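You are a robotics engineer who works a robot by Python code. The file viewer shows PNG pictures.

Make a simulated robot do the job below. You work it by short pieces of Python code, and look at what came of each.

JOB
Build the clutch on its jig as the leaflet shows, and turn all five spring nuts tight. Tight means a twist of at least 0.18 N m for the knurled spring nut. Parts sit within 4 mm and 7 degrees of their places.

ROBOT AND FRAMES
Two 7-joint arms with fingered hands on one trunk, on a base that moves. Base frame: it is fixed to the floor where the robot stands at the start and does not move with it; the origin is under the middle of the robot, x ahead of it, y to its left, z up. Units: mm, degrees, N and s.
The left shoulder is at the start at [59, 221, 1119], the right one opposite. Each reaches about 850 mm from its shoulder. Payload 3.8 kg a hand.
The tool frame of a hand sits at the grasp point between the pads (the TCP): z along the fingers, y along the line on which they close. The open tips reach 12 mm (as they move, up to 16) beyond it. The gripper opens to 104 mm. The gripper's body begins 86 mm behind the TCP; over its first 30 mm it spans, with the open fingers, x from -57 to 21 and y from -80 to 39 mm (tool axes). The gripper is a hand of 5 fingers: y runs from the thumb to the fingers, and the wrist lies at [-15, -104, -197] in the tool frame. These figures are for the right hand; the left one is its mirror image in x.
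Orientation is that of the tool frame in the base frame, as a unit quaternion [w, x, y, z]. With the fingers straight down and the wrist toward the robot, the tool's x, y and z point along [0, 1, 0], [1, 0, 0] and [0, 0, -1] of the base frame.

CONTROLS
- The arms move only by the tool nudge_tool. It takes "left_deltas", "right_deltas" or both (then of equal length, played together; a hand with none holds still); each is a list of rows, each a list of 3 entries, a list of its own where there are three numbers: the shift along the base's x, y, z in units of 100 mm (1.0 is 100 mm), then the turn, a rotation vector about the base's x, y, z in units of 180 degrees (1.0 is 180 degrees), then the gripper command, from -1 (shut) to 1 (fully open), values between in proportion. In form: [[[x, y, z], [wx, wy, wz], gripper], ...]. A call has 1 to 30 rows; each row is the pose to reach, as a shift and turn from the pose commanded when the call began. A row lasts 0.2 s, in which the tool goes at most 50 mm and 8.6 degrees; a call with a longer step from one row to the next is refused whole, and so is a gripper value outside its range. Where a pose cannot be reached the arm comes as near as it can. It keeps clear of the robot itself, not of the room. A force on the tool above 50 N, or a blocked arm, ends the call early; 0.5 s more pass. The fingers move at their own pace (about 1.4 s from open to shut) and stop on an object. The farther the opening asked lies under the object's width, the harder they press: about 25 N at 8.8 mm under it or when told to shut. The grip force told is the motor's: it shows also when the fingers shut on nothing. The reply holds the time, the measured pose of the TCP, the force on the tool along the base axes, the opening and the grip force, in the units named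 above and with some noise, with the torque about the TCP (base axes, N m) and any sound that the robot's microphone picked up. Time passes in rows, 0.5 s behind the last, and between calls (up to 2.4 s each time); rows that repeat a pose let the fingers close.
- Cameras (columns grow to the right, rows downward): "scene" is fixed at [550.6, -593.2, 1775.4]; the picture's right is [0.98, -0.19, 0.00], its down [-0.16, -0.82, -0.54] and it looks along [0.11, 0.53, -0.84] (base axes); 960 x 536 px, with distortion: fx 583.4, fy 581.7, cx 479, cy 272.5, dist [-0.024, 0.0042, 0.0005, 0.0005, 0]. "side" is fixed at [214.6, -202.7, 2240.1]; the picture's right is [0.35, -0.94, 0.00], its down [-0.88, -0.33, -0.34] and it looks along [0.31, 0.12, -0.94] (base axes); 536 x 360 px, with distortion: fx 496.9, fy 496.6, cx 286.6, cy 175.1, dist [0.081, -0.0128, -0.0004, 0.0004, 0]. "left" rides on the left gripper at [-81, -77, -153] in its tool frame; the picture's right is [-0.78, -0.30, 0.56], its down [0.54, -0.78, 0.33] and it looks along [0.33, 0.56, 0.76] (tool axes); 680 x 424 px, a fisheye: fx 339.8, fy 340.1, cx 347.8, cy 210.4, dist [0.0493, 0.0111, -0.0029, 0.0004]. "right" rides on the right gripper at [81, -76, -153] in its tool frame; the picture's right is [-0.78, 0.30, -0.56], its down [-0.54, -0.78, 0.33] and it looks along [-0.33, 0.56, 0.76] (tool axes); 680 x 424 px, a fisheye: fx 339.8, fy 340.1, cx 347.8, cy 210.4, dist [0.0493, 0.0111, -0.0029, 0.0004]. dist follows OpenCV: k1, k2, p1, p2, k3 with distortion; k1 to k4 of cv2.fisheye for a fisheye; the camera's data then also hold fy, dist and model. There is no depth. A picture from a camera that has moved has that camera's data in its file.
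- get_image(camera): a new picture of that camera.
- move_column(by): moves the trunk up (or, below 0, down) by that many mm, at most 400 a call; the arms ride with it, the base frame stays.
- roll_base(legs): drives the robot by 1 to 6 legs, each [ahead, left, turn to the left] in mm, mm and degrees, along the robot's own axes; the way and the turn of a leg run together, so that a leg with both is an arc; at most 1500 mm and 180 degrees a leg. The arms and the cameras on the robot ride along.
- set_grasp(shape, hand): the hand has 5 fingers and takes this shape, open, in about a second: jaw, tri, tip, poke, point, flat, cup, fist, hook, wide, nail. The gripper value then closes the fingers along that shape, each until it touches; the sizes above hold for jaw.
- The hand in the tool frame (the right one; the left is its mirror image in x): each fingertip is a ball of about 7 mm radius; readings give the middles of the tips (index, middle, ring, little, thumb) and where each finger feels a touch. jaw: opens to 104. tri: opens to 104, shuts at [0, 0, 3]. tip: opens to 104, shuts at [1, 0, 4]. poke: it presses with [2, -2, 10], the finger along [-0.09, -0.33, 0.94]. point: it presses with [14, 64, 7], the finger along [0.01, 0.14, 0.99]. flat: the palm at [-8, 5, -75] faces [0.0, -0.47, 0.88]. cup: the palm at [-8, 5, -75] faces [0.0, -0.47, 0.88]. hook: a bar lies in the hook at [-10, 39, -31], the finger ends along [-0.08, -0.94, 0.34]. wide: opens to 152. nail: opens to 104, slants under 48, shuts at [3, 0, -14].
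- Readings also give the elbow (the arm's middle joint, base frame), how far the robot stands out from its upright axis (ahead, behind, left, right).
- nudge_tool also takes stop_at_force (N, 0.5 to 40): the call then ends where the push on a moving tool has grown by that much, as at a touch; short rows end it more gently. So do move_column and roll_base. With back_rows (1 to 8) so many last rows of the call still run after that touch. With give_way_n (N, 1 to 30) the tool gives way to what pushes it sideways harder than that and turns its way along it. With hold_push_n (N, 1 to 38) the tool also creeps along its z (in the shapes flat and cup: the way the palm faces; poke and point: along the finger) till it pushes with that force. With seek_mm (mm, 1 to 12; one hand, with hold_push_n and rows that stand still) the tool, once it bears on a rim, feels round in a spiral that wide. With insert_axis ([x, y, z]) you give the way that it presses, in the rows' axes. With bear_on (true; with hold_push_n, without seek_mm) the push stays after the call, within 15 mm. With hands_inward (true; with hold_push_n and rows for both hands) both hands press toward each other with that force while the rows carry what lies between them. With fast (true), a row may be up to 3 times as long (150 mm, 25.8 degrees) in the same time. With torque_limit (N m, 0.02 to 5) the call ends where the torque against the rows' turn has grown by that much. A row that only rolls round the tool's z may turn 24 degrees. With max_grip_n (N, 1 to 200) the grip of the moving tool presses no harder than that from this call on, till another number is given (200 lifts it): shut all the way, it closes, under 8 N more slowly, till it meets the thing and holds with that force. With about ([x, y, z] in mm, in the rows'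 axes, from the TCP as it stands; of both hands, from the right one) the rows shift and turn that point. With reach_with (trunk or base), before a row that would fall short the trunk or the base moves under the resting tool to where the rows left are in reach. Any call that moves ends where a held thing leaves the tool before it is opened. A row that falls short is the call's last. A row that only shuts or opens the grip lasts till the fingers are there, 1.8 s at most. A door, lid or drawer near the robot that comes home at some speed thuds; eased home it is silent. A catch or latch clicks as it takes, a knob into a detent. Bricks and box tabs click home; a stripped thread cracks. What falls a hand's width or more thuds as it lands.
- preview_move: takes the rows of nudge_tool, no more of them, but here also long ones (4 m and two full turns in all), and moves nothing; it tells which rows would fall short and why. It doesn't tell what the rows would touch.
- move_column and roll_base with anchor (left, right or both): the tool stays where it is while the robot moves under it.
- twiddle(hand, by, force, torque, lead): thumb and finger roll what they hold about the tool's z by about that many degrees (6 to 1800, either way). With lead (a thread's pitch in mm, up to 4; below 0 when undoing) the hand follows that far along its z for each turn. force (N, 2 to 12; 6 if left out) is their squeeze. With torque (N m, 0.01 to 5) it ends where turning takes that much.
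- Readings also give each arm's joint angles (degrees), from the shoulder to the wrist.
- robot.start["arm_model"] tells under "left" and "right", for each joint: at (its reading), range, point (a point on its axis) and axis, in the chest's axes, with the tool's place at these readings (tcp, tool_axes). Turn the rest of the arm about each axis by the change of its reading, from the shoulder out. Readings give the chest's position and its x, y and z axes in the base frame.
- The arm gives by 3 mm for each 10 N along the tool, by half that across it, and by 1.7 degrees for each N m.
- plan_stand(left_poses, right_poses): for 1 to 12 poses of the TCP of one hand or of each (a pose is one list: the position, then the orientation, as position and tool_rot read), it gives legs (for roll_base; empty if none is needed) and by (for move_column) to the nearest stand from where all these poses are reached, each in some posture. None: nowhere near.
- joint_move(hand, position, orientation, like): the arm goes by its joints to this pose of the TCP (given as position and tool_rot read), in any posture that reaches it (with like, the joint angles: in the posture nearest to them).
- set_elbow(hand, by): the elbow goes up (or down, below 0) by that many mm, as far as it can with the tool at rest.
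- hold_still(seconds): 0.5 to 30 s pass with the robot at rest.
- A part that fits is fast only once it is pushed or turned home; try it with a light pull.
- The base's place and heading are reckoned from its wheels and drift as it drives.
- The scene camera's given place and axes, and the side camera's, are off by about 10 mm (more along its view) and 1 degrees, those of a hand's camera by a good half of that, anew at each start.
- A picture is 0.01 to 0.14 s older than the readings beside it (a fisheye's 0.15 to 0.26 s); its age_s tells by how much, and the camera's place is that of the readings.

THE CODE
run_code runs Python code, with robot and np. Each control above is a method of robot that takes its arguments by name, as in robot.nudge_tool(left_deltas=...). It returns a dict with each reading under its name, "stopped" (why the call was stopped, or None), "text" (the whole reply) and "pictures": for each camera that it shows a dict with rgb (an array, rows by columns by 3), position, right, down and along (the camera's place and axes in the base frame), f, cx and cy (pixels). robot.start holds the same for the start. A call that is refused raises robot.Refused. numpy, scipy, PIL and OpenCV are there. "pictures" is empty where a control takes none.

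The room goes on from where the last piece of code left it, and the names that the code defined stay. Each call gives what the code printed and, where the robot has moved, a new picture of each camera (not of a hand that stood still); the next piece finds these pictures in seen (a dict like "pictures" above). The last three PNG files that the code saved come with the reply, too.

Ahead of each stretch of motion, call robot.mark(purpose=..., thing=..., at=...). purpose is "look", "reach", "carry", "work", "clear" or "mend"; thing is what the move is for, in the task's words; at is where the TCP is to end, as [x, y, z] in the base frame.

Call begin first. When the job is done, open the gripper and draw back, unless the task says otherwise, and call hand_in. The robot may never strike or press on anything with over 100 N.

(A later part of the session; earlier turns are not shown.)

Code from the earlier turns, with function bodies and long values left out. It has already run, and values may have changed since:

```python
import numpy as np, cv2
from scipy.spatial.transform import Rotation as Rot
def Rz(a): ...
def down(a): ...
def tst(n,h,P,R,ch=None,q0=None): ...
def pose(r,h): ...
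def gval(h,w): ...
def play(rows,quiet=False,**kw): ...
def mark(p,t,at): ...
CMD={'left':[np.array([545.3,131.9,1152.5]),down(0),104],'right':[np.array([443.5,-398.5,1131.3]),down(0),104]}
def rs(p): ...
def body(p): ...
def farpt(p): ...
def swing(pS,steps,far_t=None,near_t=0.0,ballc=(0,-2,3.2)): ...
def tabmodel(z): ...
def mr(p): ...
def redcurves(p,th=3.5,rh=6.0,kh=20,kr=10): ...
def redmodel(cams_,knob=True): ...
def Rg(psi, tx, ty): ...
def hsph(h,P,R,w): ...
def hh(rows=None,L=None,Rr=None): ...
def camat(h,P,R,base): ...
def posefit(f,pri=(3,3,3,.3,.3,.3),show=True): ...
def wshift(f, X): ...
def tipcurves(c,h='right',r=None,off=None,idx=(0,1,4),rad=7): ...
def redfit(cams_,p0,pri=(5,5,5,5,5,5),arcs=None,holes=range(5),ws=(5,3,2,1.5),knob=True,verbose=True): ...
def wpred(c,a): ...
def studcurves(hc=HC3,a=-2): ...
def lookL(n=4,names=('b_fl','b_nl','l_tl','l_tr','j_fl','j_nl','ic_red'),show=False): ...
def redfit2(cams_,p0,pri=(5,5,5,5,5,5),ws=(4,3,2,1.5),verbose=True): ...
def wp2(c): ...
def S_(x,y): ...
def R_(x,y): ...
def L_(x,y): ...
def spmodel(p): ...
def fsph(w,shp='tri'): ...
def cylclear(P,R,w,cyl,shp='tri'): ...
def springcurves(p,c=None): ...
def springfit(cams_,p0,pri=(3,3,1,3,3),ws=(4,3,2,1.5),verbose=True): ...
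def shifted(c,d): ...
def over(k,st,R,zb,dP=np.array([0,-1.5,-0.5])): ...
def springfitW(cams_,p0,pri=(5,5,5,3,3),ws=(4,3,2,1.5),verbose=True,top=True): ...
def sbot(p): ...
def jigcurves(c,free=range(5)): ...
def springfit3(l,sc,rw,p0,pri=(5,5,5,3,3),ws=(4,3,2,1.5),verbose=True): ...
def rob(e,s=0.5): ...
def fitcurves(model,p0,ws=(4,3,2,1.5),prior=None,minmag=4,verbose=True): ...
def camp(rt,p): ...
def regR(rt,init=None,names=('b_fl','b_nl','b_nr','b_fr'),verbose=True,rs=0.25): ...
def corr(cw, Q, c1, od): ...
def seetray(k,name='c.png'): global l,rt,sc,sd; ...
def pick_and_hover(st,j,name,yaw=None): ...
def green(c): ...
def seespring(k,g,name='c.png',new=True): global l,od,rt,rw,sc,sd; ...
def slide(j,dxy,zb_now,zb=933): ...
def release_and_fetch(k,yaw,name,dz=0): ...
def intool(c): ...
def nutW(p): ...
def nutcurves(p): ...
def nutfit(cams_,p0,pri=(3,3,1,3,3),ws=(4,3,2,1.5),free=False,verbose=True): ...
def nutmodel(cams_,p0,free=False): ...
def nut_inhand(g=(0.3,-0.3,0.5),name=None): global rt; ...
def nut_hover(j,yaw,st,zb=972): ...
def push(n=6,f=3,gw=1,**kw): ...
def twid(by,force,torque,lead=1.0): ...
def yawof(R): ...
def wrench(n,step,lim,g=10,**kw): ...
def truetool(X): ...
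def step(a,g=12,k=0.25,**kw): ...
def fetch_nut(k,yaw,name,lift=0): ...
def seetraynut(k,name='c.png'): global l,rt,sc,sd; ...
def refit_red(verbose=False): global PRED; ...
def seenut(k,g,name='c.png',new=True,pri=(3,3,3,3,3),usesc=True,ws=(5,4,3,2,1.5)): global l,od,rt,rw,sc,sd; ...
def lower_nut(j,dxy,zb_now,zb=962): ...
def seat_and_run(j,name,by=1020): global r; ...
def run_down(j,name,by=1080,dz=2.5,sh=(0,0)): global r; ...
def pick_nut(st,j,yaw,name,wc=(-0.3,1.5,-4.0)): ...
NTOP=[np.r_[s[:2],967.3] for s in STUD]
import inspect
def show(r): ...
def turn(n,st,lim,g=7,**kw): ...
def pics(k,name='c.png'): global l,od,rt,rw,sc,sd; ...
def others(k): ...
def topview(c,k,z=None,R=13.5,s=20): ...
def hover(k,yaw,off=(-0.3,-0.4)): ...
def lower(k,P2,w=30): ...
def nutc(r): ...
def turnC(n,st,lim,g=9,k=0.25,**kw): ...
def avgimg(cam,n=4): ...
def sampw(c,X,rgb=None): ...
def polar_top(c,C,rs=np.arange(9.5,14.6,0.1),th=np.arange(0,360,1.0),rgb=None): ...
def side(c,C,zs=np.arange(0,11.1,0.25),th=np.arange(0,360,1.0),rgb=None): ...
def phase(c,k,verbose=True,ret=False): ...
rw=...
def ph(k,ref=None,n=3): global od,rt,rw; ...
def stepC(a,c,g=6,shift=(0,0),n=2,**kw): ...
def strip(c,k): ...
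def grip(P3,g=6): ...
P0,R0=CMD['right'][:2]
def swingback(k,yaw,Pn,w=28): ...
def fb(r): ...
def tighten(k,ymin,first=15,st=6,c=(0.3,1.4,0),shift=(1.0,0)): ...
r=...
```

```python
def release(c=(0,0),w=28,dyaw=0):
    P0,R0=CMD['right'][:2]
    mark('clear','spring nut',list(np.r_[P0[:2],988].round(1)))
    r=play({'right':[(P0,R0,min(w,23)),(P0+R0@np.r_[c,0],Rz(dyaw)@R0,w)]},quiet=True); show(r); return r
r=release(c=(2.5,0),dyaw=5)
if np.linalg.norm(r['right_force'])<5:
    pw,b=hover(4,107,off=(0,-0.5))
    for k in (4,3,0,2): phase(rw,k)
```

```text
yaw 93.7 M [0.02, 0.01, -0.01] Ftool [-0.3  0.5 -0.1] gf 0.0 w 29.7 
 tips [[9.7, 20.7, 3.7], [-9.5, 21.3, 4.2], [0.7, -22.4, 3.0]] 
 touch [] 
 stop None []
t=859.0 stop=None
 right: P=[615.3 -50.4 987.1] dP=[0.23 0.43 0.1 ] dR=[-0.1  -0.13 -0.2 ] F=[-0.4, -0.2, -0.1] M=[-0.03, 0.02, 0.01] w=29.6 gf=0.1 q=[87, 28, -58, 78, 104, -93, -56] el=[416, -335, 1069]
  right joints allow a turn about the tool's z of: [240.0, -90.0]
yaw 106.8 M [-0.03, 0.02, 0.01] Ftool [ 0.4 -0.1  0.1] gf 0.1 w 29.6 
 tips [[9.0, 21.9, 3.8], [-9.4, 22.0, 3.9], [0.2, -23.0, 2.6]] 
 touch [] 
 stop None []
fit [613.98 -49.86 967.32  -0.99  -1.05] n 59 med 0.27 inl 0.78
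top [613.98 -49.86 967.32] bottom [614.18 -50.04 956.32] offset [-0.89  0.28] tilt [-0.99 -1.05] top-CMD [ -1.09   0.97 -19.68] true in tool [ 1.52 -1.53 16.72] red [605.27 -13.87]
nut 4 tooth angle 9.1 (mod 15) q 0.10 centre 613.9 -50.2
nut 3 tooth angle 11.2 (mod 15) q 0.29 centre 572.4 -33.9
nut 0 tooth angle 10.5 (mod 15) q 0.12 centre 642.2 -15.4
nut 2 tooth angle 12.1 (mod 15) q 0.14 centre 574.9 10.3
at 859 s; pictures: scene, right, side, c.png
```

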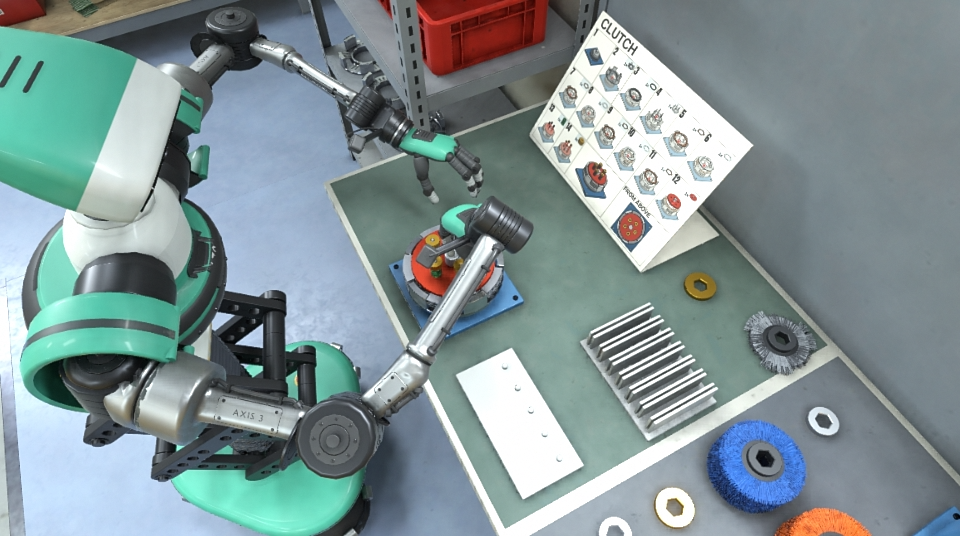

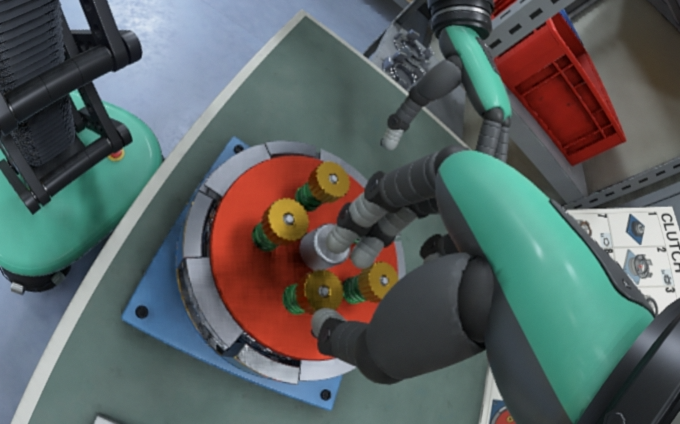

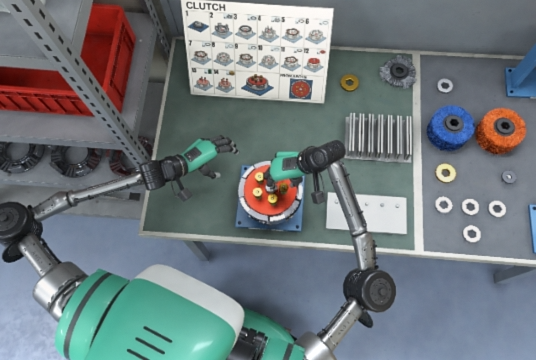

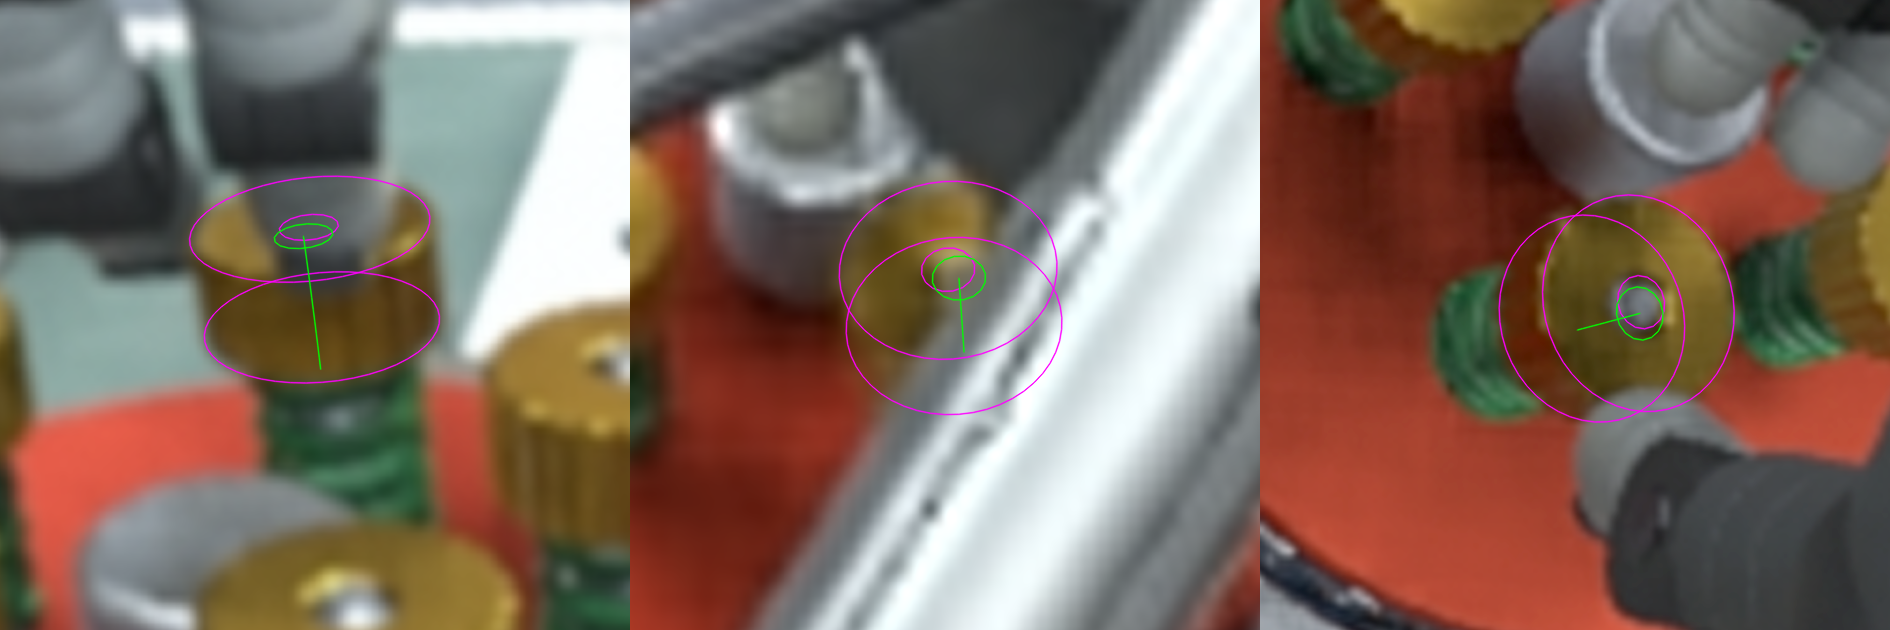

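```python
P0,R0=CMD['right'][:2]; Pn=P0+R0@np.array([-0.8,-1.3,0]); Pn[2]=968.2
pw,b=lower(4,Pn); phase(rw,4); print(CMD['right'][0])
```

```text
t=860.2 stop=None
 right: P=[615.2 -51.2 969.1] dP=[-1.02  0.64  0.9 ] dR=[-0.23 -0.03 -0.32] F=[0.2, -0.1, -0.4] M=[-0.02, -0.02, -0.01] w=29.6 gf=0.1 q=[85, 29, -58, 79, 103, -92, -57] el=[416, -339, 1062]
  right joints allow a turn about the tool's z of: [240.0, -100.0]
yaw 106.7 M [-0.02, -0.02, -0.01] Ftool [-0.2 -0.2  0.4] gf 0.1 w 29.6 
 tips [[9.0, 21.9, 3.8], [-9.4, 22.0, 3.9], [0.2, -23.0, 2.6]] 
 touch [] 
 stop None []
fit [614.04 -50.55 967.76   0.72   1.16] n 42 med 0.16 inl 0.93
top [614.04 -50.55 967.76] bottom [613.81 -50.42 956.77] offset [-1.26 -0.09] tilt [0.72 1.16] top-CMD [-2.18  1.28 -0.44] true in tool [2.94 2.42 1.48] red [605.23 -13.77]
nut 4 tooth angle 9.8 (mod 15) q 0.15 centre 613.8 -50.5
[616.22 -51.84 968.2 ]
at 860 s; pictures: scene, right, side, c.png
```

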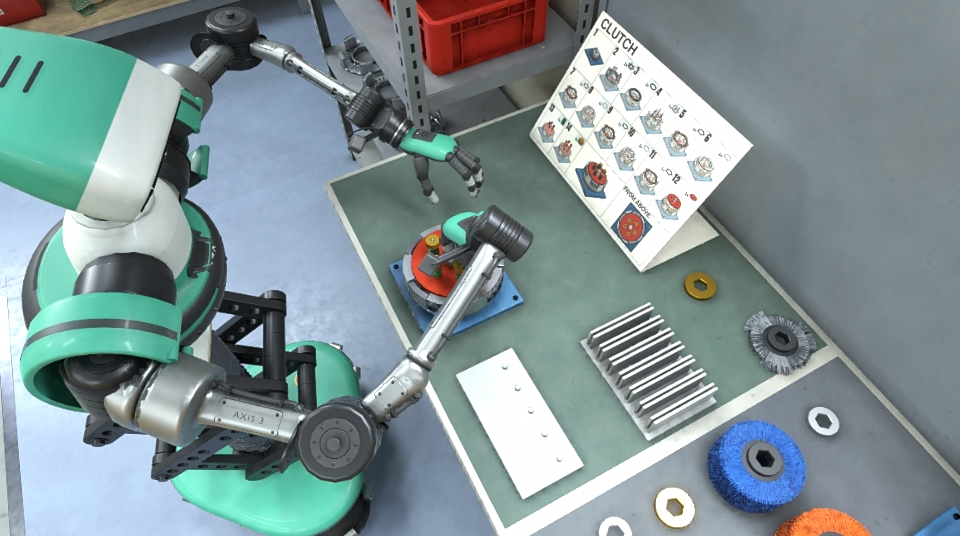

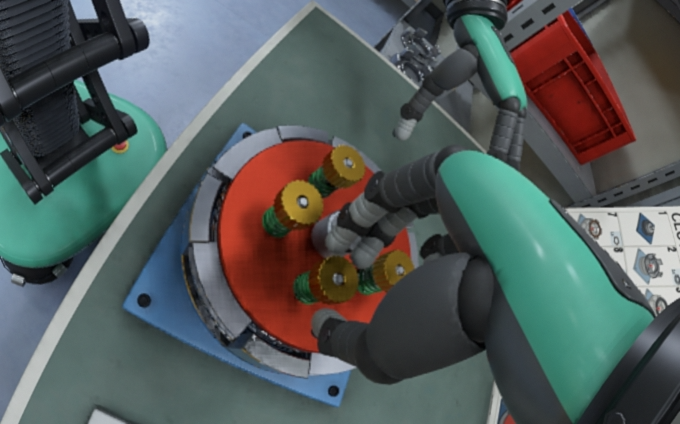

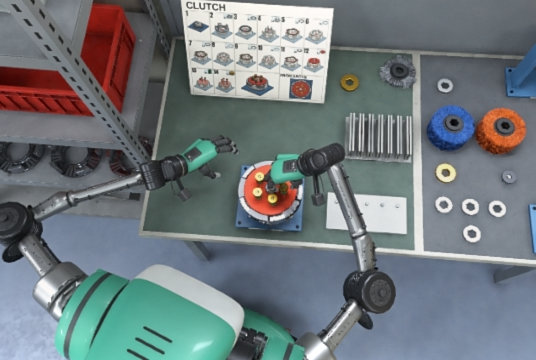

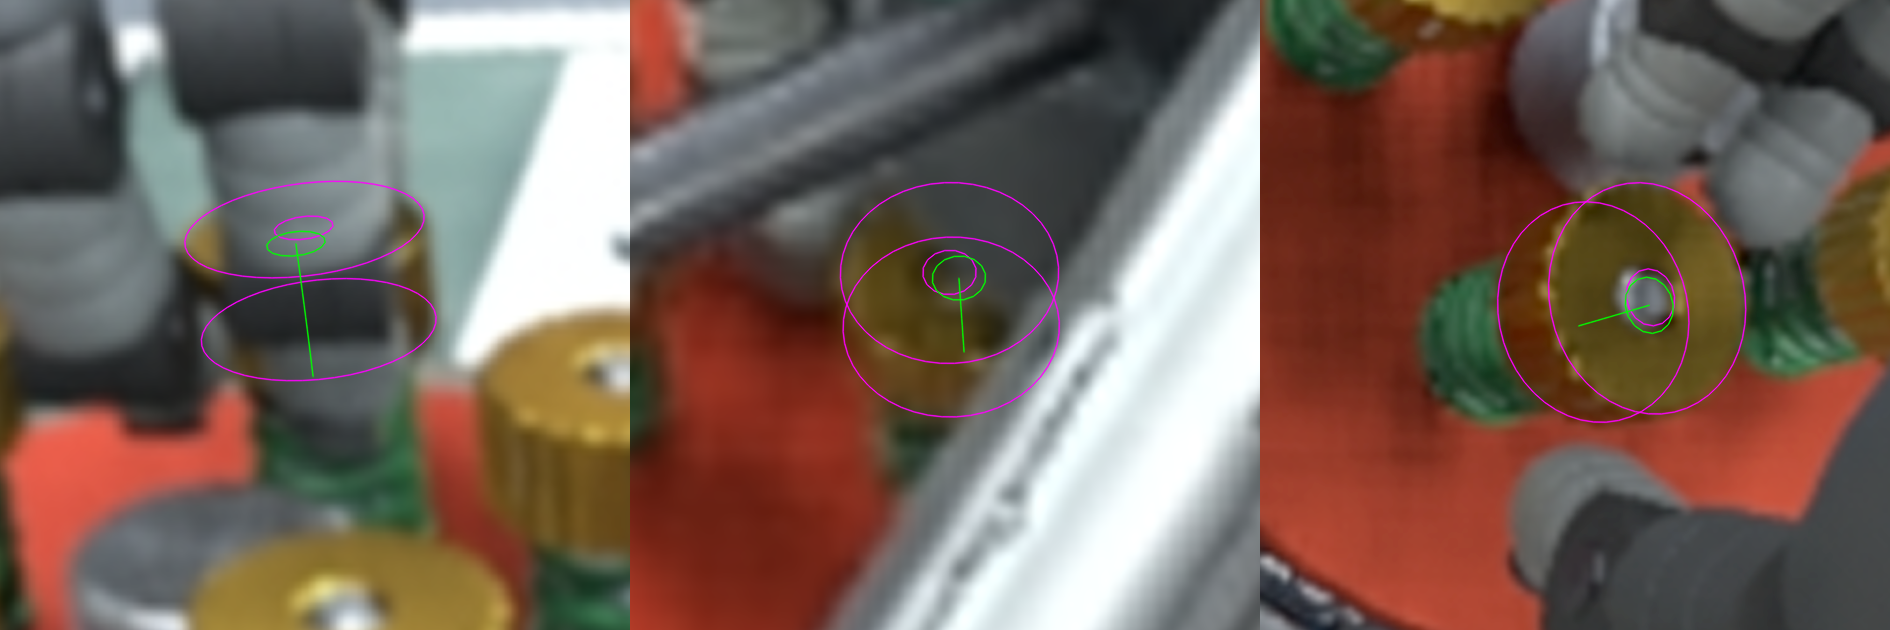

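```python
P0,R0=CMD['right'][:2]; Pn=P0+R0@np.array([0.8,0.7,0]); Pn[2]=966.4
r=grip(Pn); ph(4); IMS=[(107,rw)]
```

```text
yaw 106.6 M [-0.03, 0.05, -0.03] Ftool [ 0.9 -2.  -0.1] gf 17.7 w 19.3 
 tips [[10.0, 16.4, 3.7], [-9.2, 15.7, 3.4], [-0.3, -17.3, 1.9]] 
 touch [[7.3, 13.1, 3.7], [-6.3, 10.7, 3.6], [-0.2, -12.2, 1.4]] 
 stop None []
 nut in tool [2. 1. 0.] P [616.8, -50.6, 965.4] meanF tool [ 0.2 -1.3 -0.1]
nut 4 tooth angle 9.9 (mod 15) q 0.10 centre 613.7 -50.4
at 862 s; pictures: scene, right, side
```

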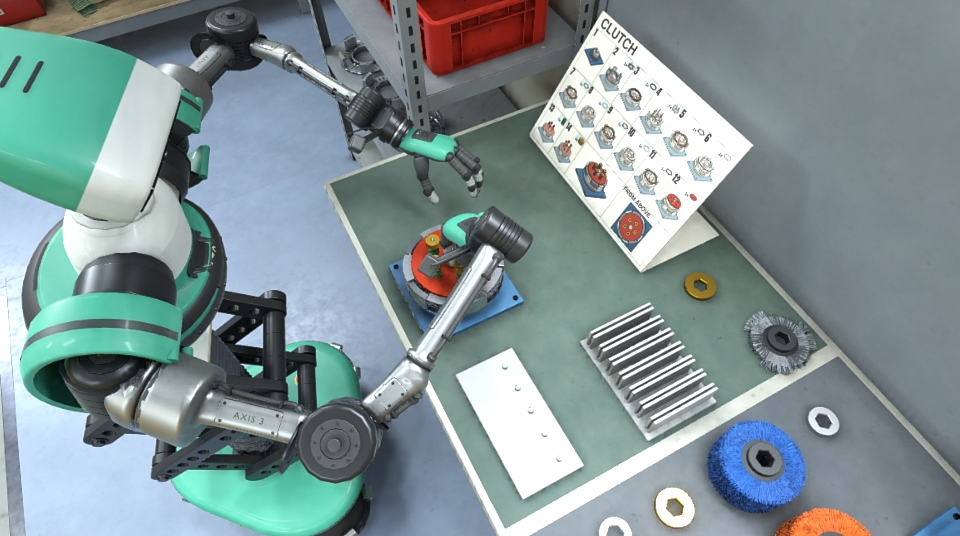

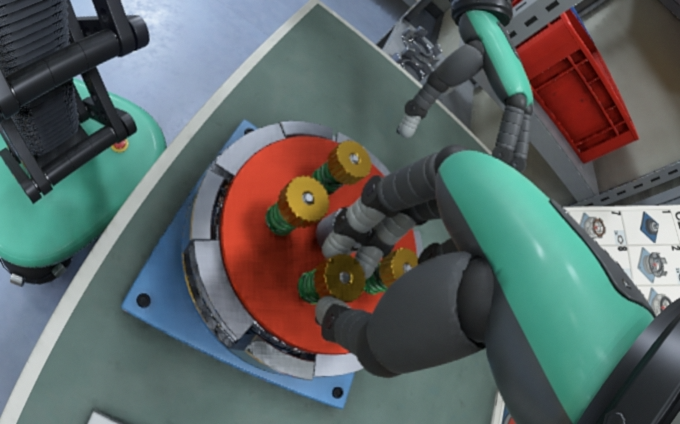

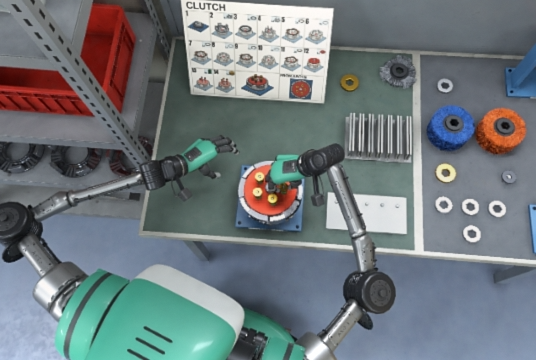

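```python
def fb(r):
    R=pose(r,'right')[1]; F=R.T@np.array(r['right_force']); c=nutc(r); off=r['right_touch'][4][0]-c[0]
    u=np.clip(0.5*(1.0-c[0])+0.35*(off+2.3),-0.7,1.6); v=np.clip(-0.15*(F[1]+1.5),-0.7,0.7)
    return np.array([u,v]),off,F
r=tighten(4,46,first=15,st=7,c=(1.0,1.3,0),shift=(0.5,0))
pics(4); phase(rw,4); phase(rw,0)
```

```text
yaw 91.7 M [0.04, -0.04, 0.17] Ftool [ 1.4 -2.  -0.5] gf 24.4 w 17.6 
 tips [[9.5, 16.2, 3.8], [-9.2, 15.7, 3.4], [-2.8, -16.0, 1.4]] 
 touch [[7.6, 11.1, 4.0], [-7.2, 10.6, 2.9], [-2.0, -10.8, 1.7]] 
 stop None []
 nut in tool [0.7 1.  0. ] P [615.2, -52.3, 965.9]
   off -2.7 shift [0.  0.1]
yaw 85.4 M [0.07, -0.09, 0.56] Ftool [ 2.4 -1.1  0. ] gf 24.4 w 17.1 
 tips [[8.2, 14.7, 3.9], [-8.5, 16.1, 2.9], [-3.7, -16.5, 1.5]] 
 touch [[5.8, 12.1, 4.3], [-7.5, 11.8, 3.4], [-3.0, -11.0, 2.4]] 
 stop None []
 nut in tool [-0.6  1.3  0. ] P [612.9, -51.5, 965.6]
   off -2.4 shift [ 0.7 -0.1]
torques [0.17, 0.56]
nut 4 tooth angle 4.5 (mod 15) q 0.10 centre 613.7 -50.3
nut 0 tooth angle 11.7 (mod 15) q 0.08 centre 642.9 -15.9
at 864 s; pictures: scene, right, side, c.png
```

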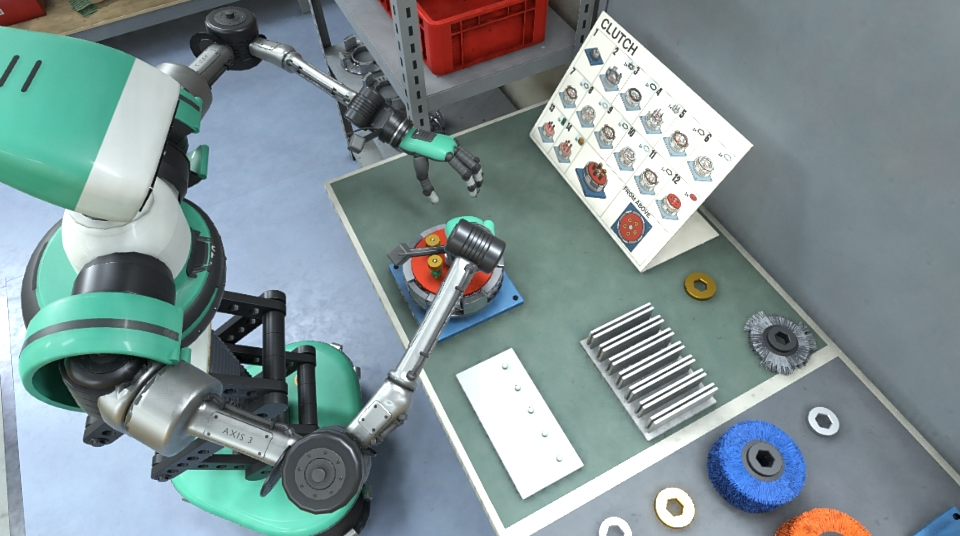

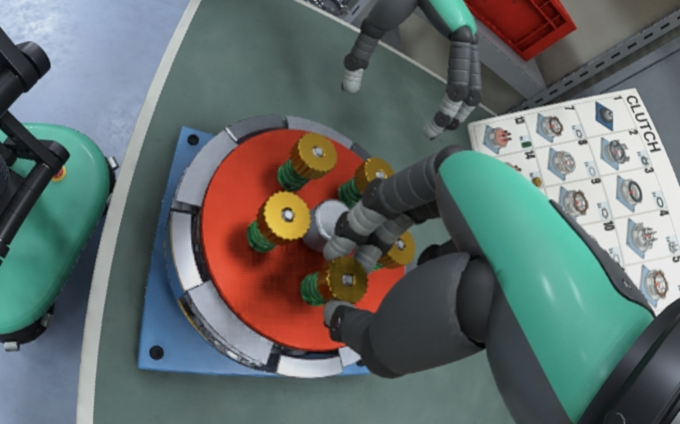

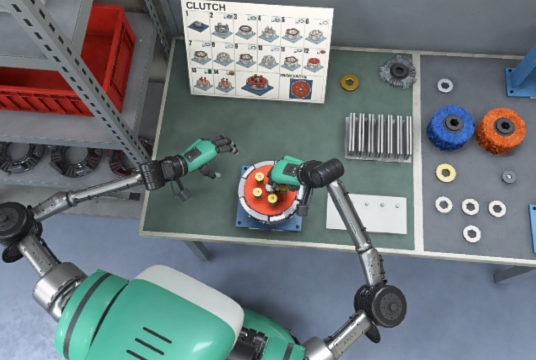

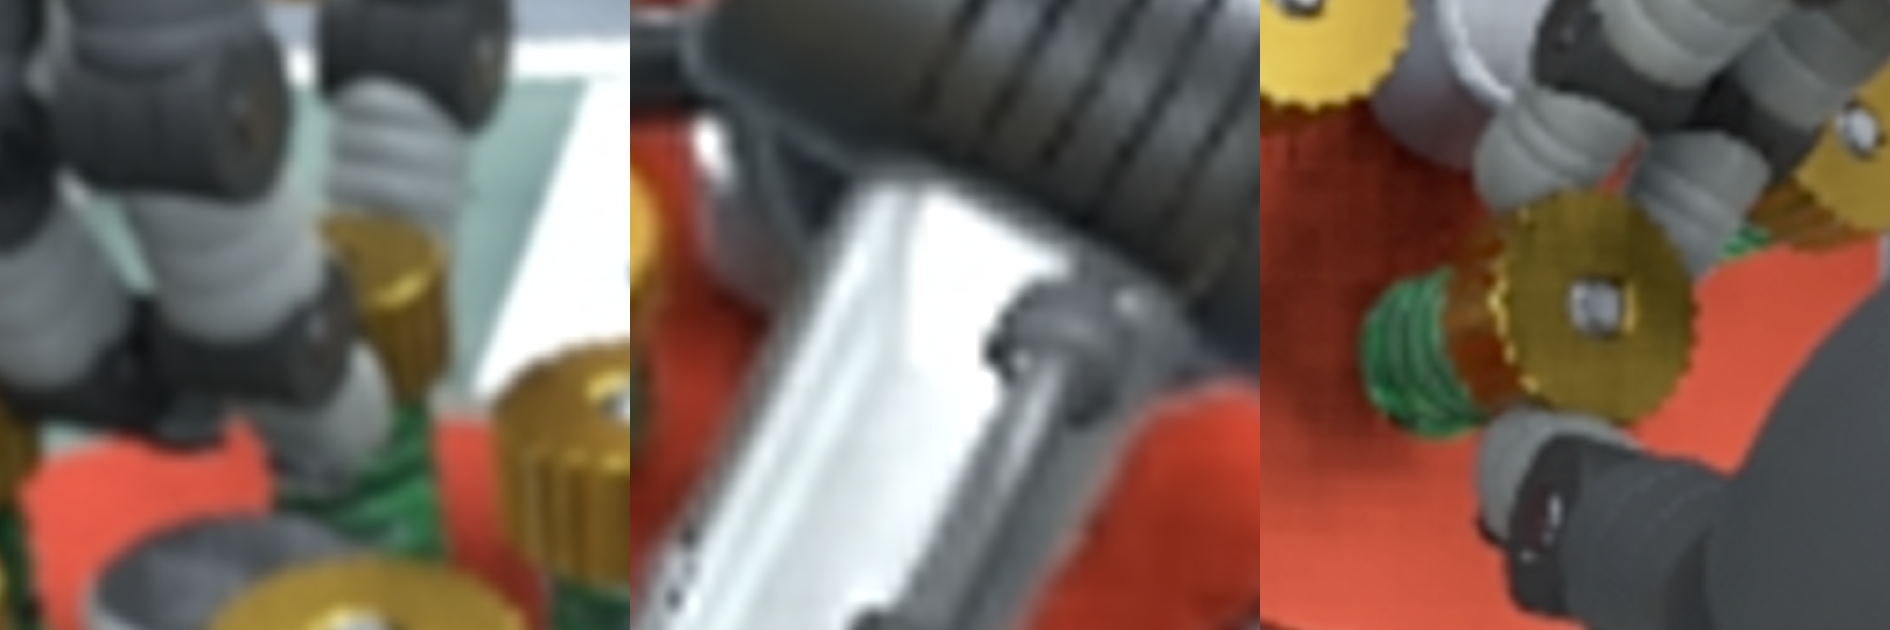

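```python
P0,R0=CMD['right'][:2]
mark('mend','spring nut: unwind from the neighbouring nut',list(P0.round(1)))
y0=yawof(R0)
r=play({'right':[(P0,down(y0+6),6),(P0,down(y0+12),14),(P0,down(y0+16),24),(P0+R0@np.array([0.5,0,0]),down(y0+18),28)]},quiet=True); show(r)
ph(4,0)
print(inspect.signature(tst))
def reach(k,ys):
    P0,R0=CMD['right'][:2]; rows=[]
    pts=[(np.r_[P0[:2],990],yawof(R0)),(np.r_[NTOP[k][:2],990],ys[0])]+[(np.r_[NTOP[k][:2],967],y) for y in ys]
    for P,y in pts:
        rv=Rot.from_matrix(down(y)@R0.T).as_rotvec()
        rows.append([list((P-P0)/100),[0,0,(y-yawof(R0))/180],gval('right',28)])
    print(robot.preview_move(right_deltas=rows)['text'].split('\n')[:-1])
reach(4,[3,-15,-30,-45,-55]); reach(3,[188,170,150,130])
```

```text
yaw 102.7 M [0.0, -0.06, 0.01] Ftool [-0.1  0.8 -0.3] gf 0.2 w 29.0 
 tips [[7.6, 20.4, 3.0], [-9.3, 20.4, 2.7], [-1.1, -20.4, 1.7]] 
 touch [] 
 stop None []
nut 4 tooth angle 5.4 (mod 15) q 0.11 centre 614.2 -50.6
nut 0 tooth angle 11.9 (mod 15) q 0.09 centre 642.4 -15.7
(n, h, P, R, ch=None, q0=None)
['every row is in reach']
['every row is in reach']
at 865 s; pictures: scene, right, side
```

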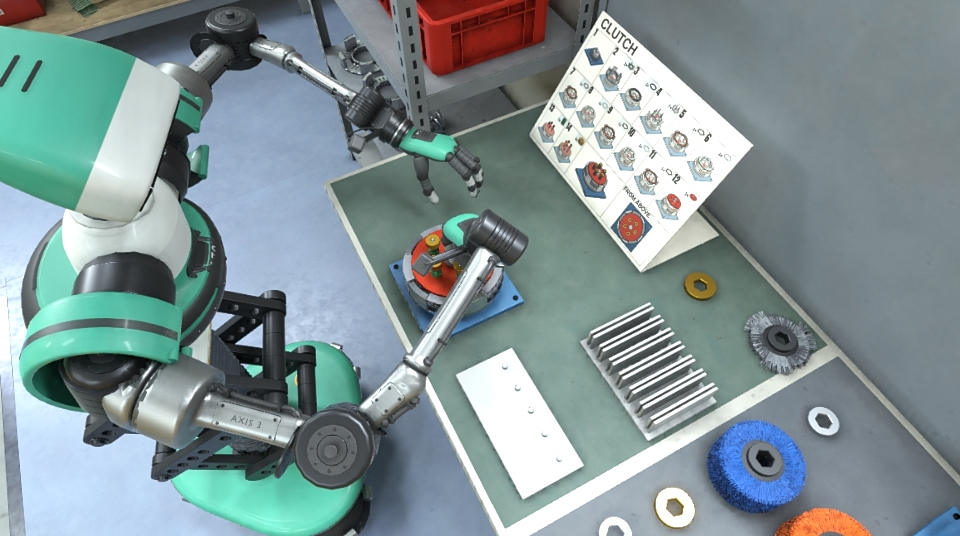

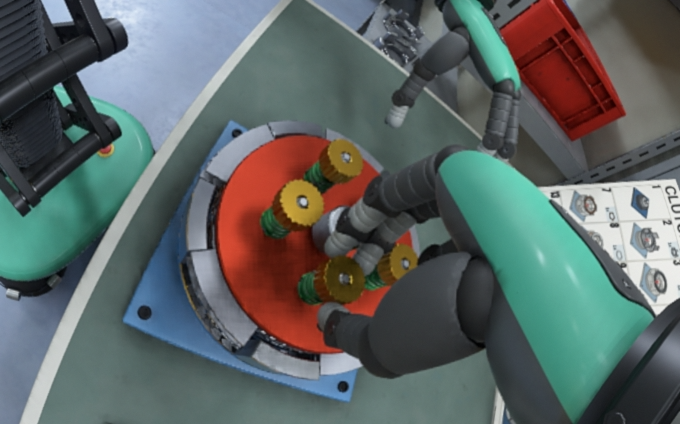

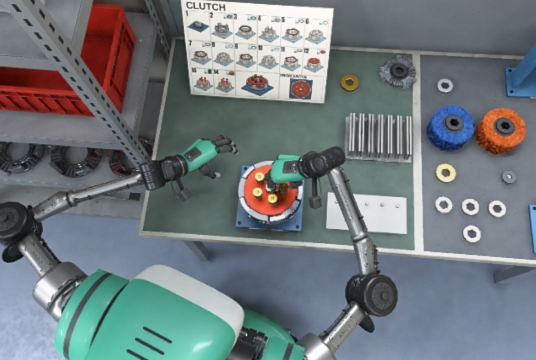

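```python
print([hh(Rr=[np.r_[NTOP[3][:2],z],down(y),30]) for y,z in ((188,990),(188,967),(160,967),(130,967))])
pw,b=hover(3,186,off=(0.5,0.3))
for k in (3,4,2): phase(rw,k)
```

```text
[[119], [121], [114], [104]]
t=868.8 stop=None
 right: P=[573.  -35.4 987.5] dP=[-0.6  -0.65  0.5 ] dR=[ 0.    0.   -0.32] F=[-0.3, 0.1, -0.6] M=[0.01, -0.01, 0.0] w=29.9 gf=0.1 q=[115, 9, -102, 59, 134, -115, -131] el=[439, -237, 1181]
  right joints allow a turn about the tool's z of: [240.0, -40.0]
yaw -174.3 M [0.01, -0.01, 0.0] Ftool [-0.1  0.3  0.6] gf 0.1 w 29.9 
 tips [[7.6, 21.5, 4.3], [-8.3, 21.0, 4.4], [-0.1, -23.3, 2.7]] 
 touch [] 
 stop None []
fit [572.32 -34.39 966.8   -1.14  -0.85] n 86 med 0.24 inl 0.77
top [572.32 -34.39 966.8 ] bottom [572.48 -34.61 955.8 ] offset [-0.62  0.44] tilt [-1.14 -0.85] top-CMD [ -1.28   0.36 -20.2 ] true in tool [ 0.4   2.51 15.15] red [605.24 -13.9 ]
nut 3 tooth angle 12.4 (mod 15) q 0.24 centre 572.9 -35.0
nut 4 tooth angle 6.3 (mod 15) q 0.29 centre 614.2 -51.1
nut 2 tooth angle 5.2 (mod 15) q 0.05 centre 576.5 9.8
at 869 s; pictures: scene, right, side, c.png
```

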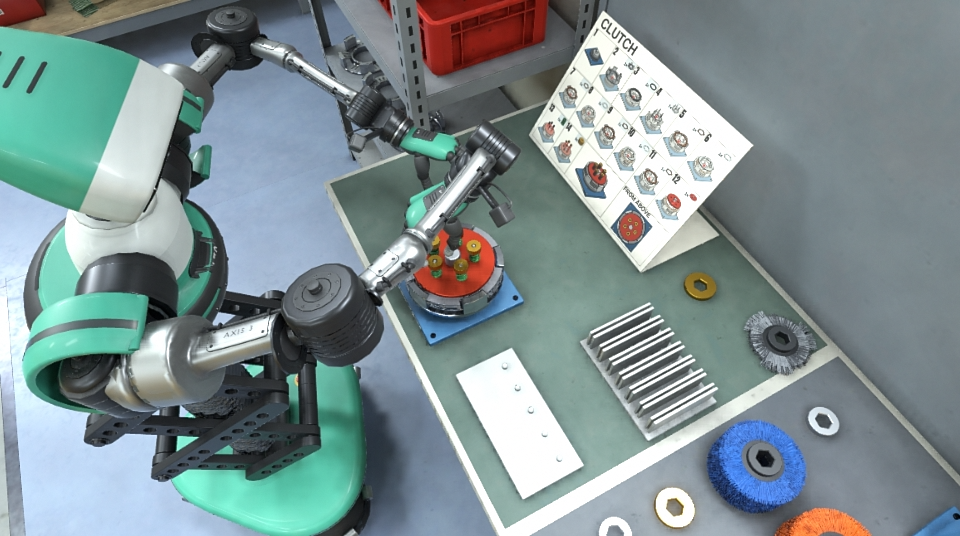

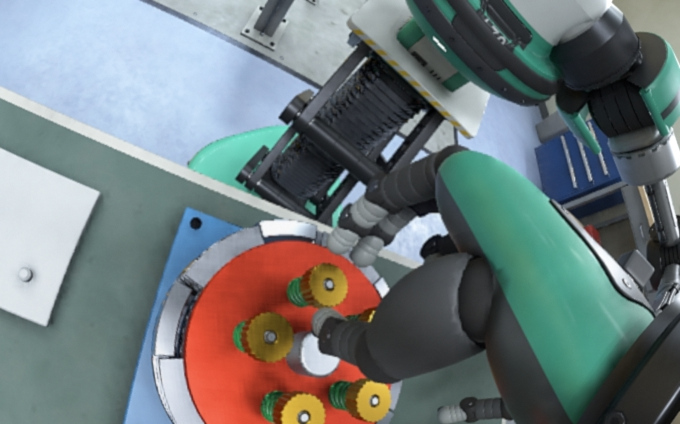

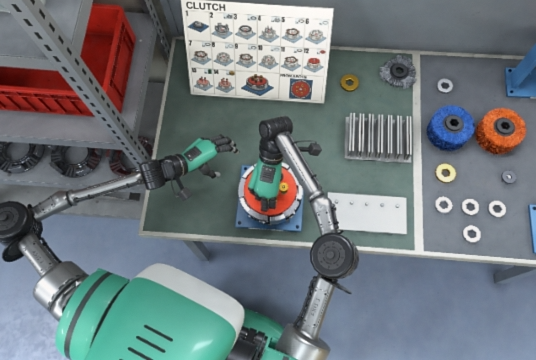

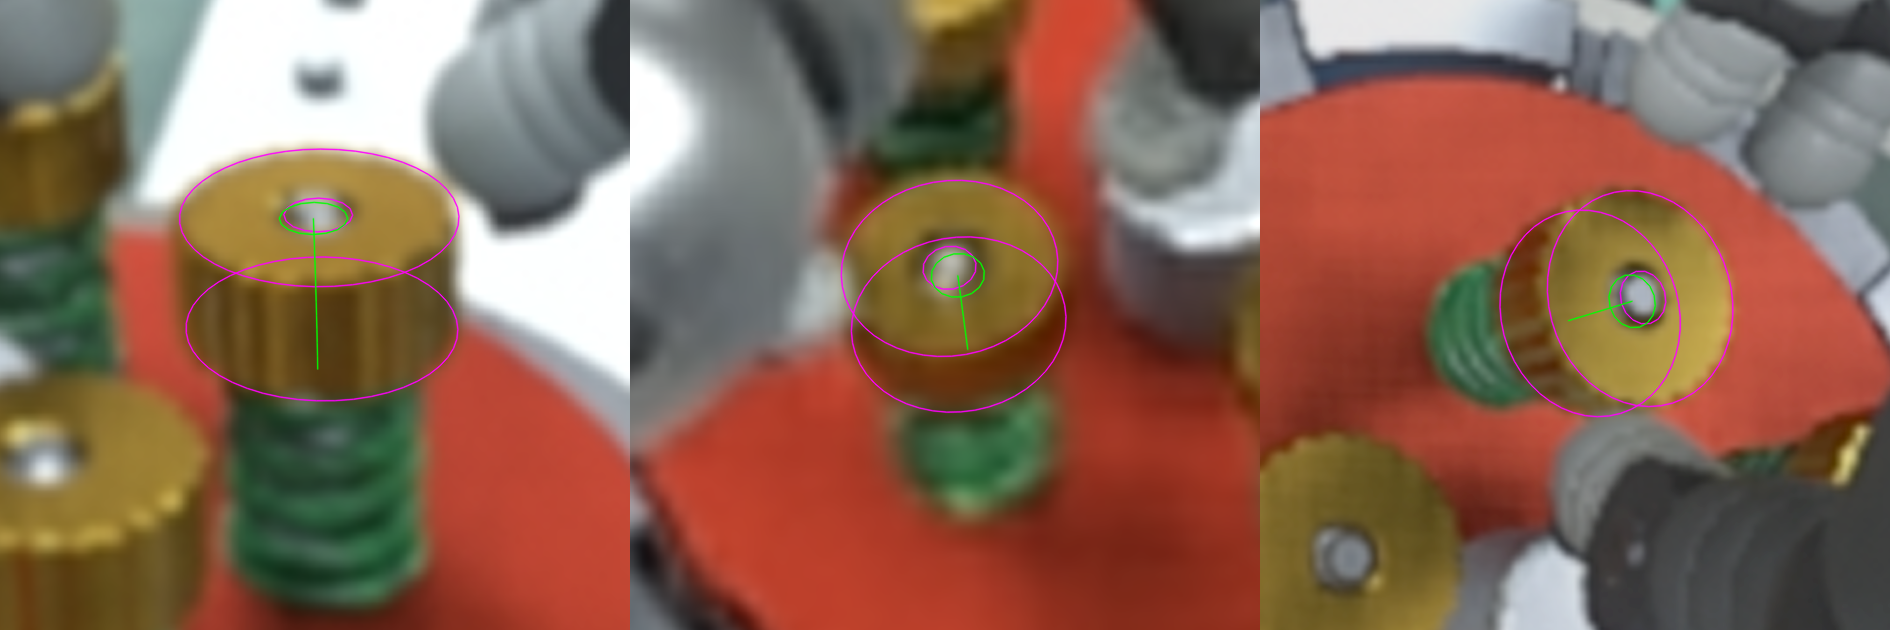

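```python
P0,R0=CMD['right'][:2]; Pn=P0+R0@np.array([-1.0,0.4,0]); Pn[2]=970.0
pw,b=lower(3,Pn); phase(rw,3); print(CMD['right'][0])
```

```text
t=870.0 stop=None
 right: P=[571.9 -34.7 970.6] dP=[-1.19 -0.9   0.6 ] dR=[-0.08 -0.09 -0.41] F=[0.6, 1.3, -0.1] M=[0.0, -0.02, 0.01] w=29.9 gf=0.0 q=[113, 9, -102, 60, 133, -114, -131] el=[438, -240, 1175]
  right joints allow a turn about the tool's z of: [310.0, -40.0]
yaw -174.4 M [0.0, -0.02, 0.01] Ftool [-1.2 -0.7  0.1] gf 0.0 w 29.9 
 tips [[7.6, 21.5, 4.3], [-8.3, 21.0, 4.4], [-0.1, -23.3, 2.7]] 
 touch [] 
 stop None []
fit [572.51 -34.06 966.84  -1.3   -0.76] n 79 med 0.23 inl 0.87
top [572.51 -34.06 966.84] bottom [572.66 -34.31 955.85] offset [-0.44  0.74] tilt [-1.3  -0.76] top-CMD [-0.58 -0.26 -3.16] true in tool [0.95 1.36 1.47] red [605.26 -14.02]
nut 3 tooth angle 7.8 (mod 15) q 0.13 centre 571.9 -34.5
[573.09 -33.8  970.  ]
at 870 s; pictures: scene, right, side, c.png
```

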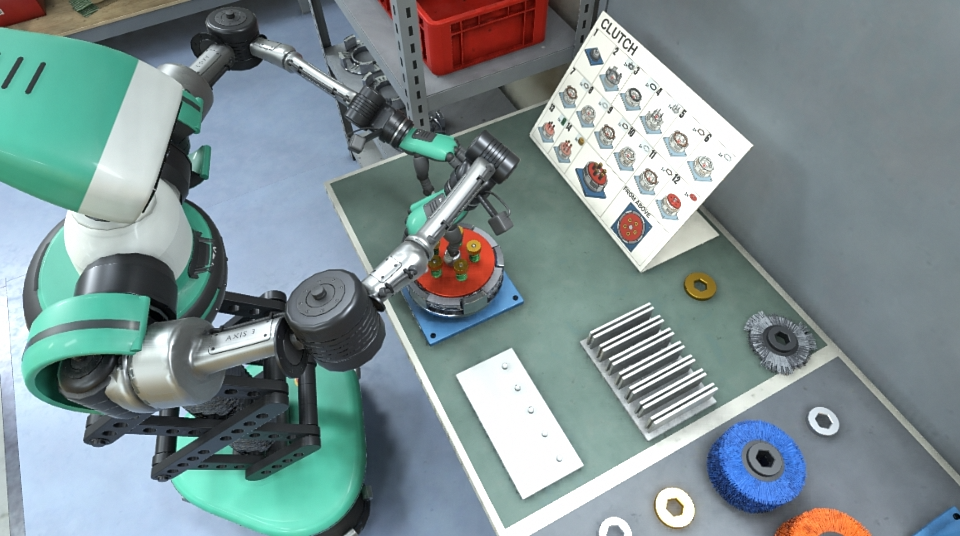

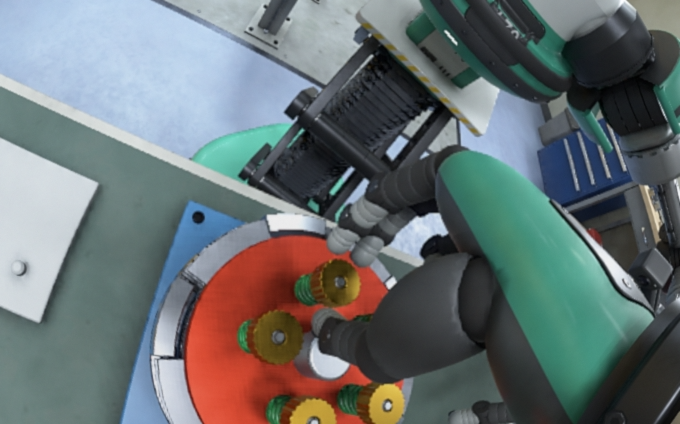

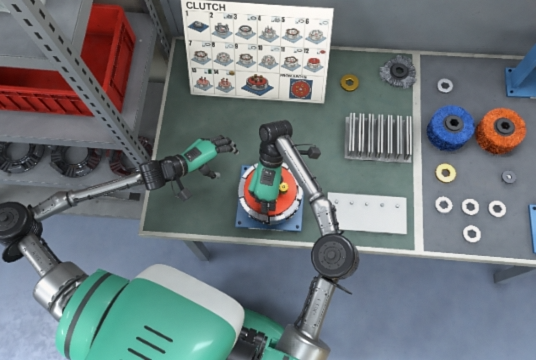

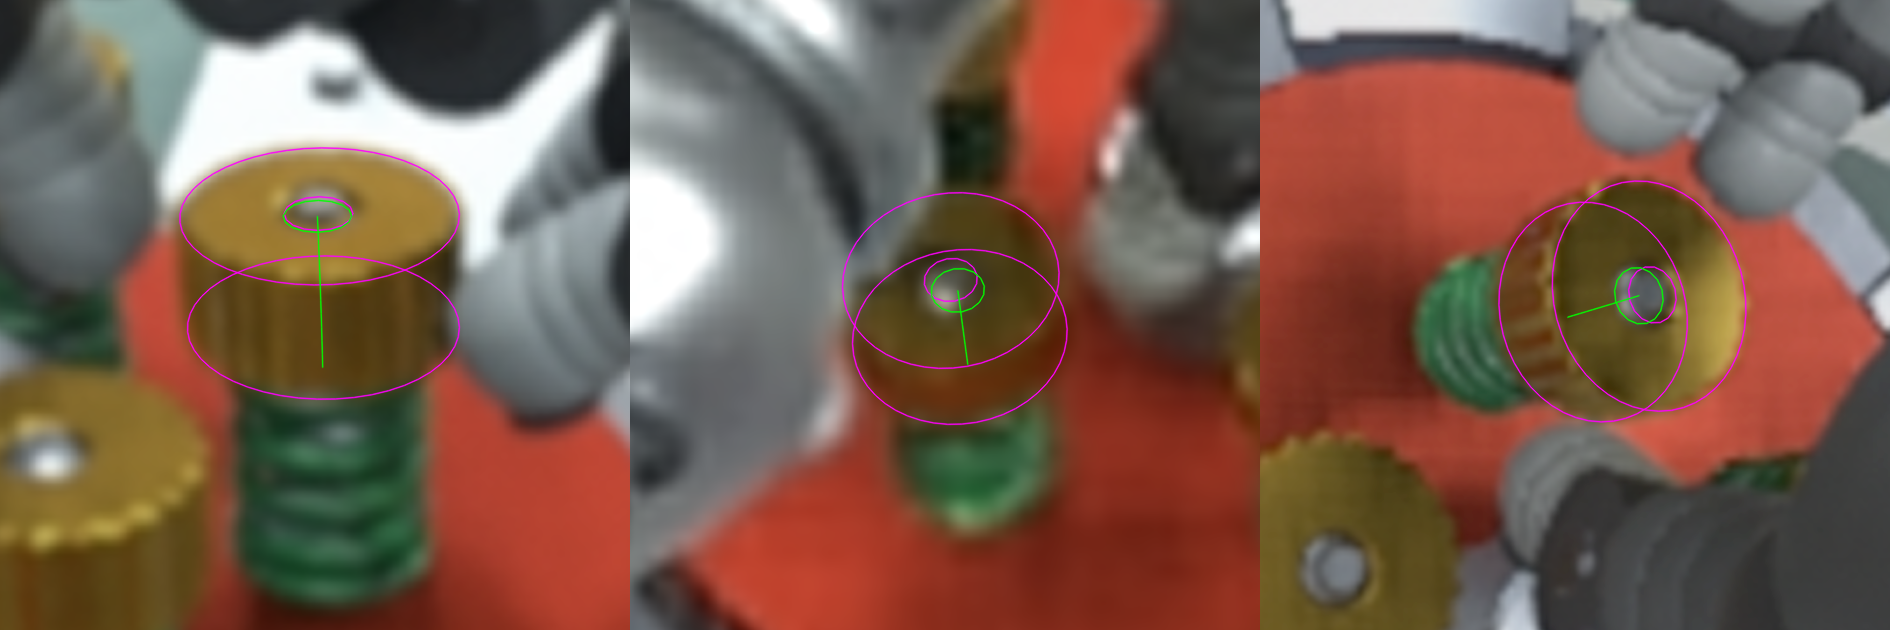

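```python
def tighten(k,ymin,first=15,st=7,c=(1.0,1.3,0),shift=(1.0,0),goal=0.49):
    ms=[]; r=stepC(first,c,shift=shift,n=max(2,int(first/3))); ms.append(r['right_moment'][2])
    while True:
        room=(yawof(CMD['right'][1])-ymin+20)%360-20; th=r['right_fingertips'][4][0]
        if not all(r['right_touch'][i] for i in (0,1,4)): print('touch lost'); break
        s,off,F=fb(r); print('   off %.1f shift'%off,s.round(1))
        if r['stopped'] or ms[-1]>=0.29 or (len(ms)>1 and ms[-1]+ms[-2]>=goal) or th>2.0 or th<-7 or room<3: break
        r=stepC(min(st,room),c,n=2,shift=s); ms.append(r['right_moment'][2])
    print('torques',ms); return r
P0,R0=CMD['right'][:2]; Pn=P0+R0@np.array([-0.6,0,0]); Pn[2]=968.2
r=grip(Pn)
cx=nutc(r)[0]
if -1<cx<3.5: r=tighten(3,134,shift=(float(np.clip(2.0-cx,0,2)),0))
pics(3); phase(rw,3)
```

```text
yaw -174.4 M [0.03, -0.01, -0.04] Ftool [-0.8 -2.4  0.7] gf 25.6 w 19.1 
 tips [[9.6, 15.6, 4.0], [-9.1, 15.3, 2.5], [0.8, -16.0, 2.2]] 
 touch [[7.3, 11.7, 3.5], [-6.4, 11.1, 2.6], [0.1, -12.3, 2.2]] 
 stop None []
 nut in tool [0.9 0.6 0. ] P [573.7, -33.1, 968.5] meanF tool [ 0.2 -2.  -0. ]
yaw 171.1 M [-0.04, 0.04, 0.14] Ftool [ 5.3 -2.1  0. ] gf 25.2 w 18.2 
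 tips [[9.0, 16.5, 4.6], [-8.8, 14.1, 3.0], [-2.7, -16.4, 1.9]] 
 touch [[7.1, 11.3, 3.7], [-7.5, 11.5, 3.3], [-1.7, -10.3, 1.9]] 
 stop None []
 nut in tool [-0.2  1.6  0. ] P [573.2, -33.6, 969.4]
   off -1.5 shift [0.9 0.1]
yaw 164.2 M [-0.03, 0.04, 0.14] Ftool [ 5.   0.4 -1.1] gf 24.8 w 18.2 
 tips [[9.1, 15.9, 2.7], [-8.1, 15.9, 2.9], [-3.0, -15.3, 1.6]] 
 touch [[7.7, 10.8, 3.1], [-5.7, 11.9, 2.6], [-1.6, -10.7, 1.8]] 
 stop None []
 nut in tool [0.2 1.2 0. ] P [573.9, -32.1, 968.7]
   off -1.8 shift [ 0.5 -0.3]
yaw 157.2 M [0.0, -0.02, 0.2] Ftool [ 3.3 -2.3 -0.4] gf 24.7 w 17.9 
 tips [[9.8, 15.3, 3.1], [-7.7, 14.7, 3.3], [-1.1, -15.4, 2.3]] 
 touch [[6.9, 13.0, 4.2], [-4.8, 11.4, 3.0], [0.2, -11.2, 1.9]] 
 stop None []
 nut in tool [2.5 1.2 0. ] P [573.9, -31.8, 969.0]
   off -2.3 shift [-0.7  0.1]
yaw 150.1 M [-0.04, 0.01, 0.23] Ftool [-1.1 -3.1 -0.7] gf 24.9 w 17.9 
 tips [[9.8, 15.3, 3.1], [-7.7, 14.7, 3.3], [-1.1, -15.4, 2.3]] 
 touch [[6.5, 12.1, 4.3], [-5.2, 10.9, 3.1], [0.6, -12.2, 1.0]] 
 stop None []
 nut in tool [1.8 0.4 0. ] P [573.8, -32.2, 968.8]
   off -1.2 shift [0.  0.2]
yaw 142.9 M [-0.03, -0.04, 0.27] Ftool [ 2.  -2.4  0.1] gf 24.9 w 18.0 
 tips [[9.8, 15.3, 3.1], [-7.7, 14.7, 3.3], [-0.1, -16.3, 1.8]] 
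 touch [[6.4, 12.9, 3.9], [-5.1, 10.9, 3.8], [1.2, -12.3, 2.0]] 
 stop None []
 nut in tool [2.4 0.6 0. ] P [574.4, -32.2, 969.0]
   off -1.2 shift [-0.3  0.1]
torques [0.14, 0.14, 0.2, 0.23, 0.27]
nut 3 tooth angle 12.8 (mod 15) q 0.15 centre 574.3 -35.6
at 876 s; pictures: scene, right, side, c.png
```

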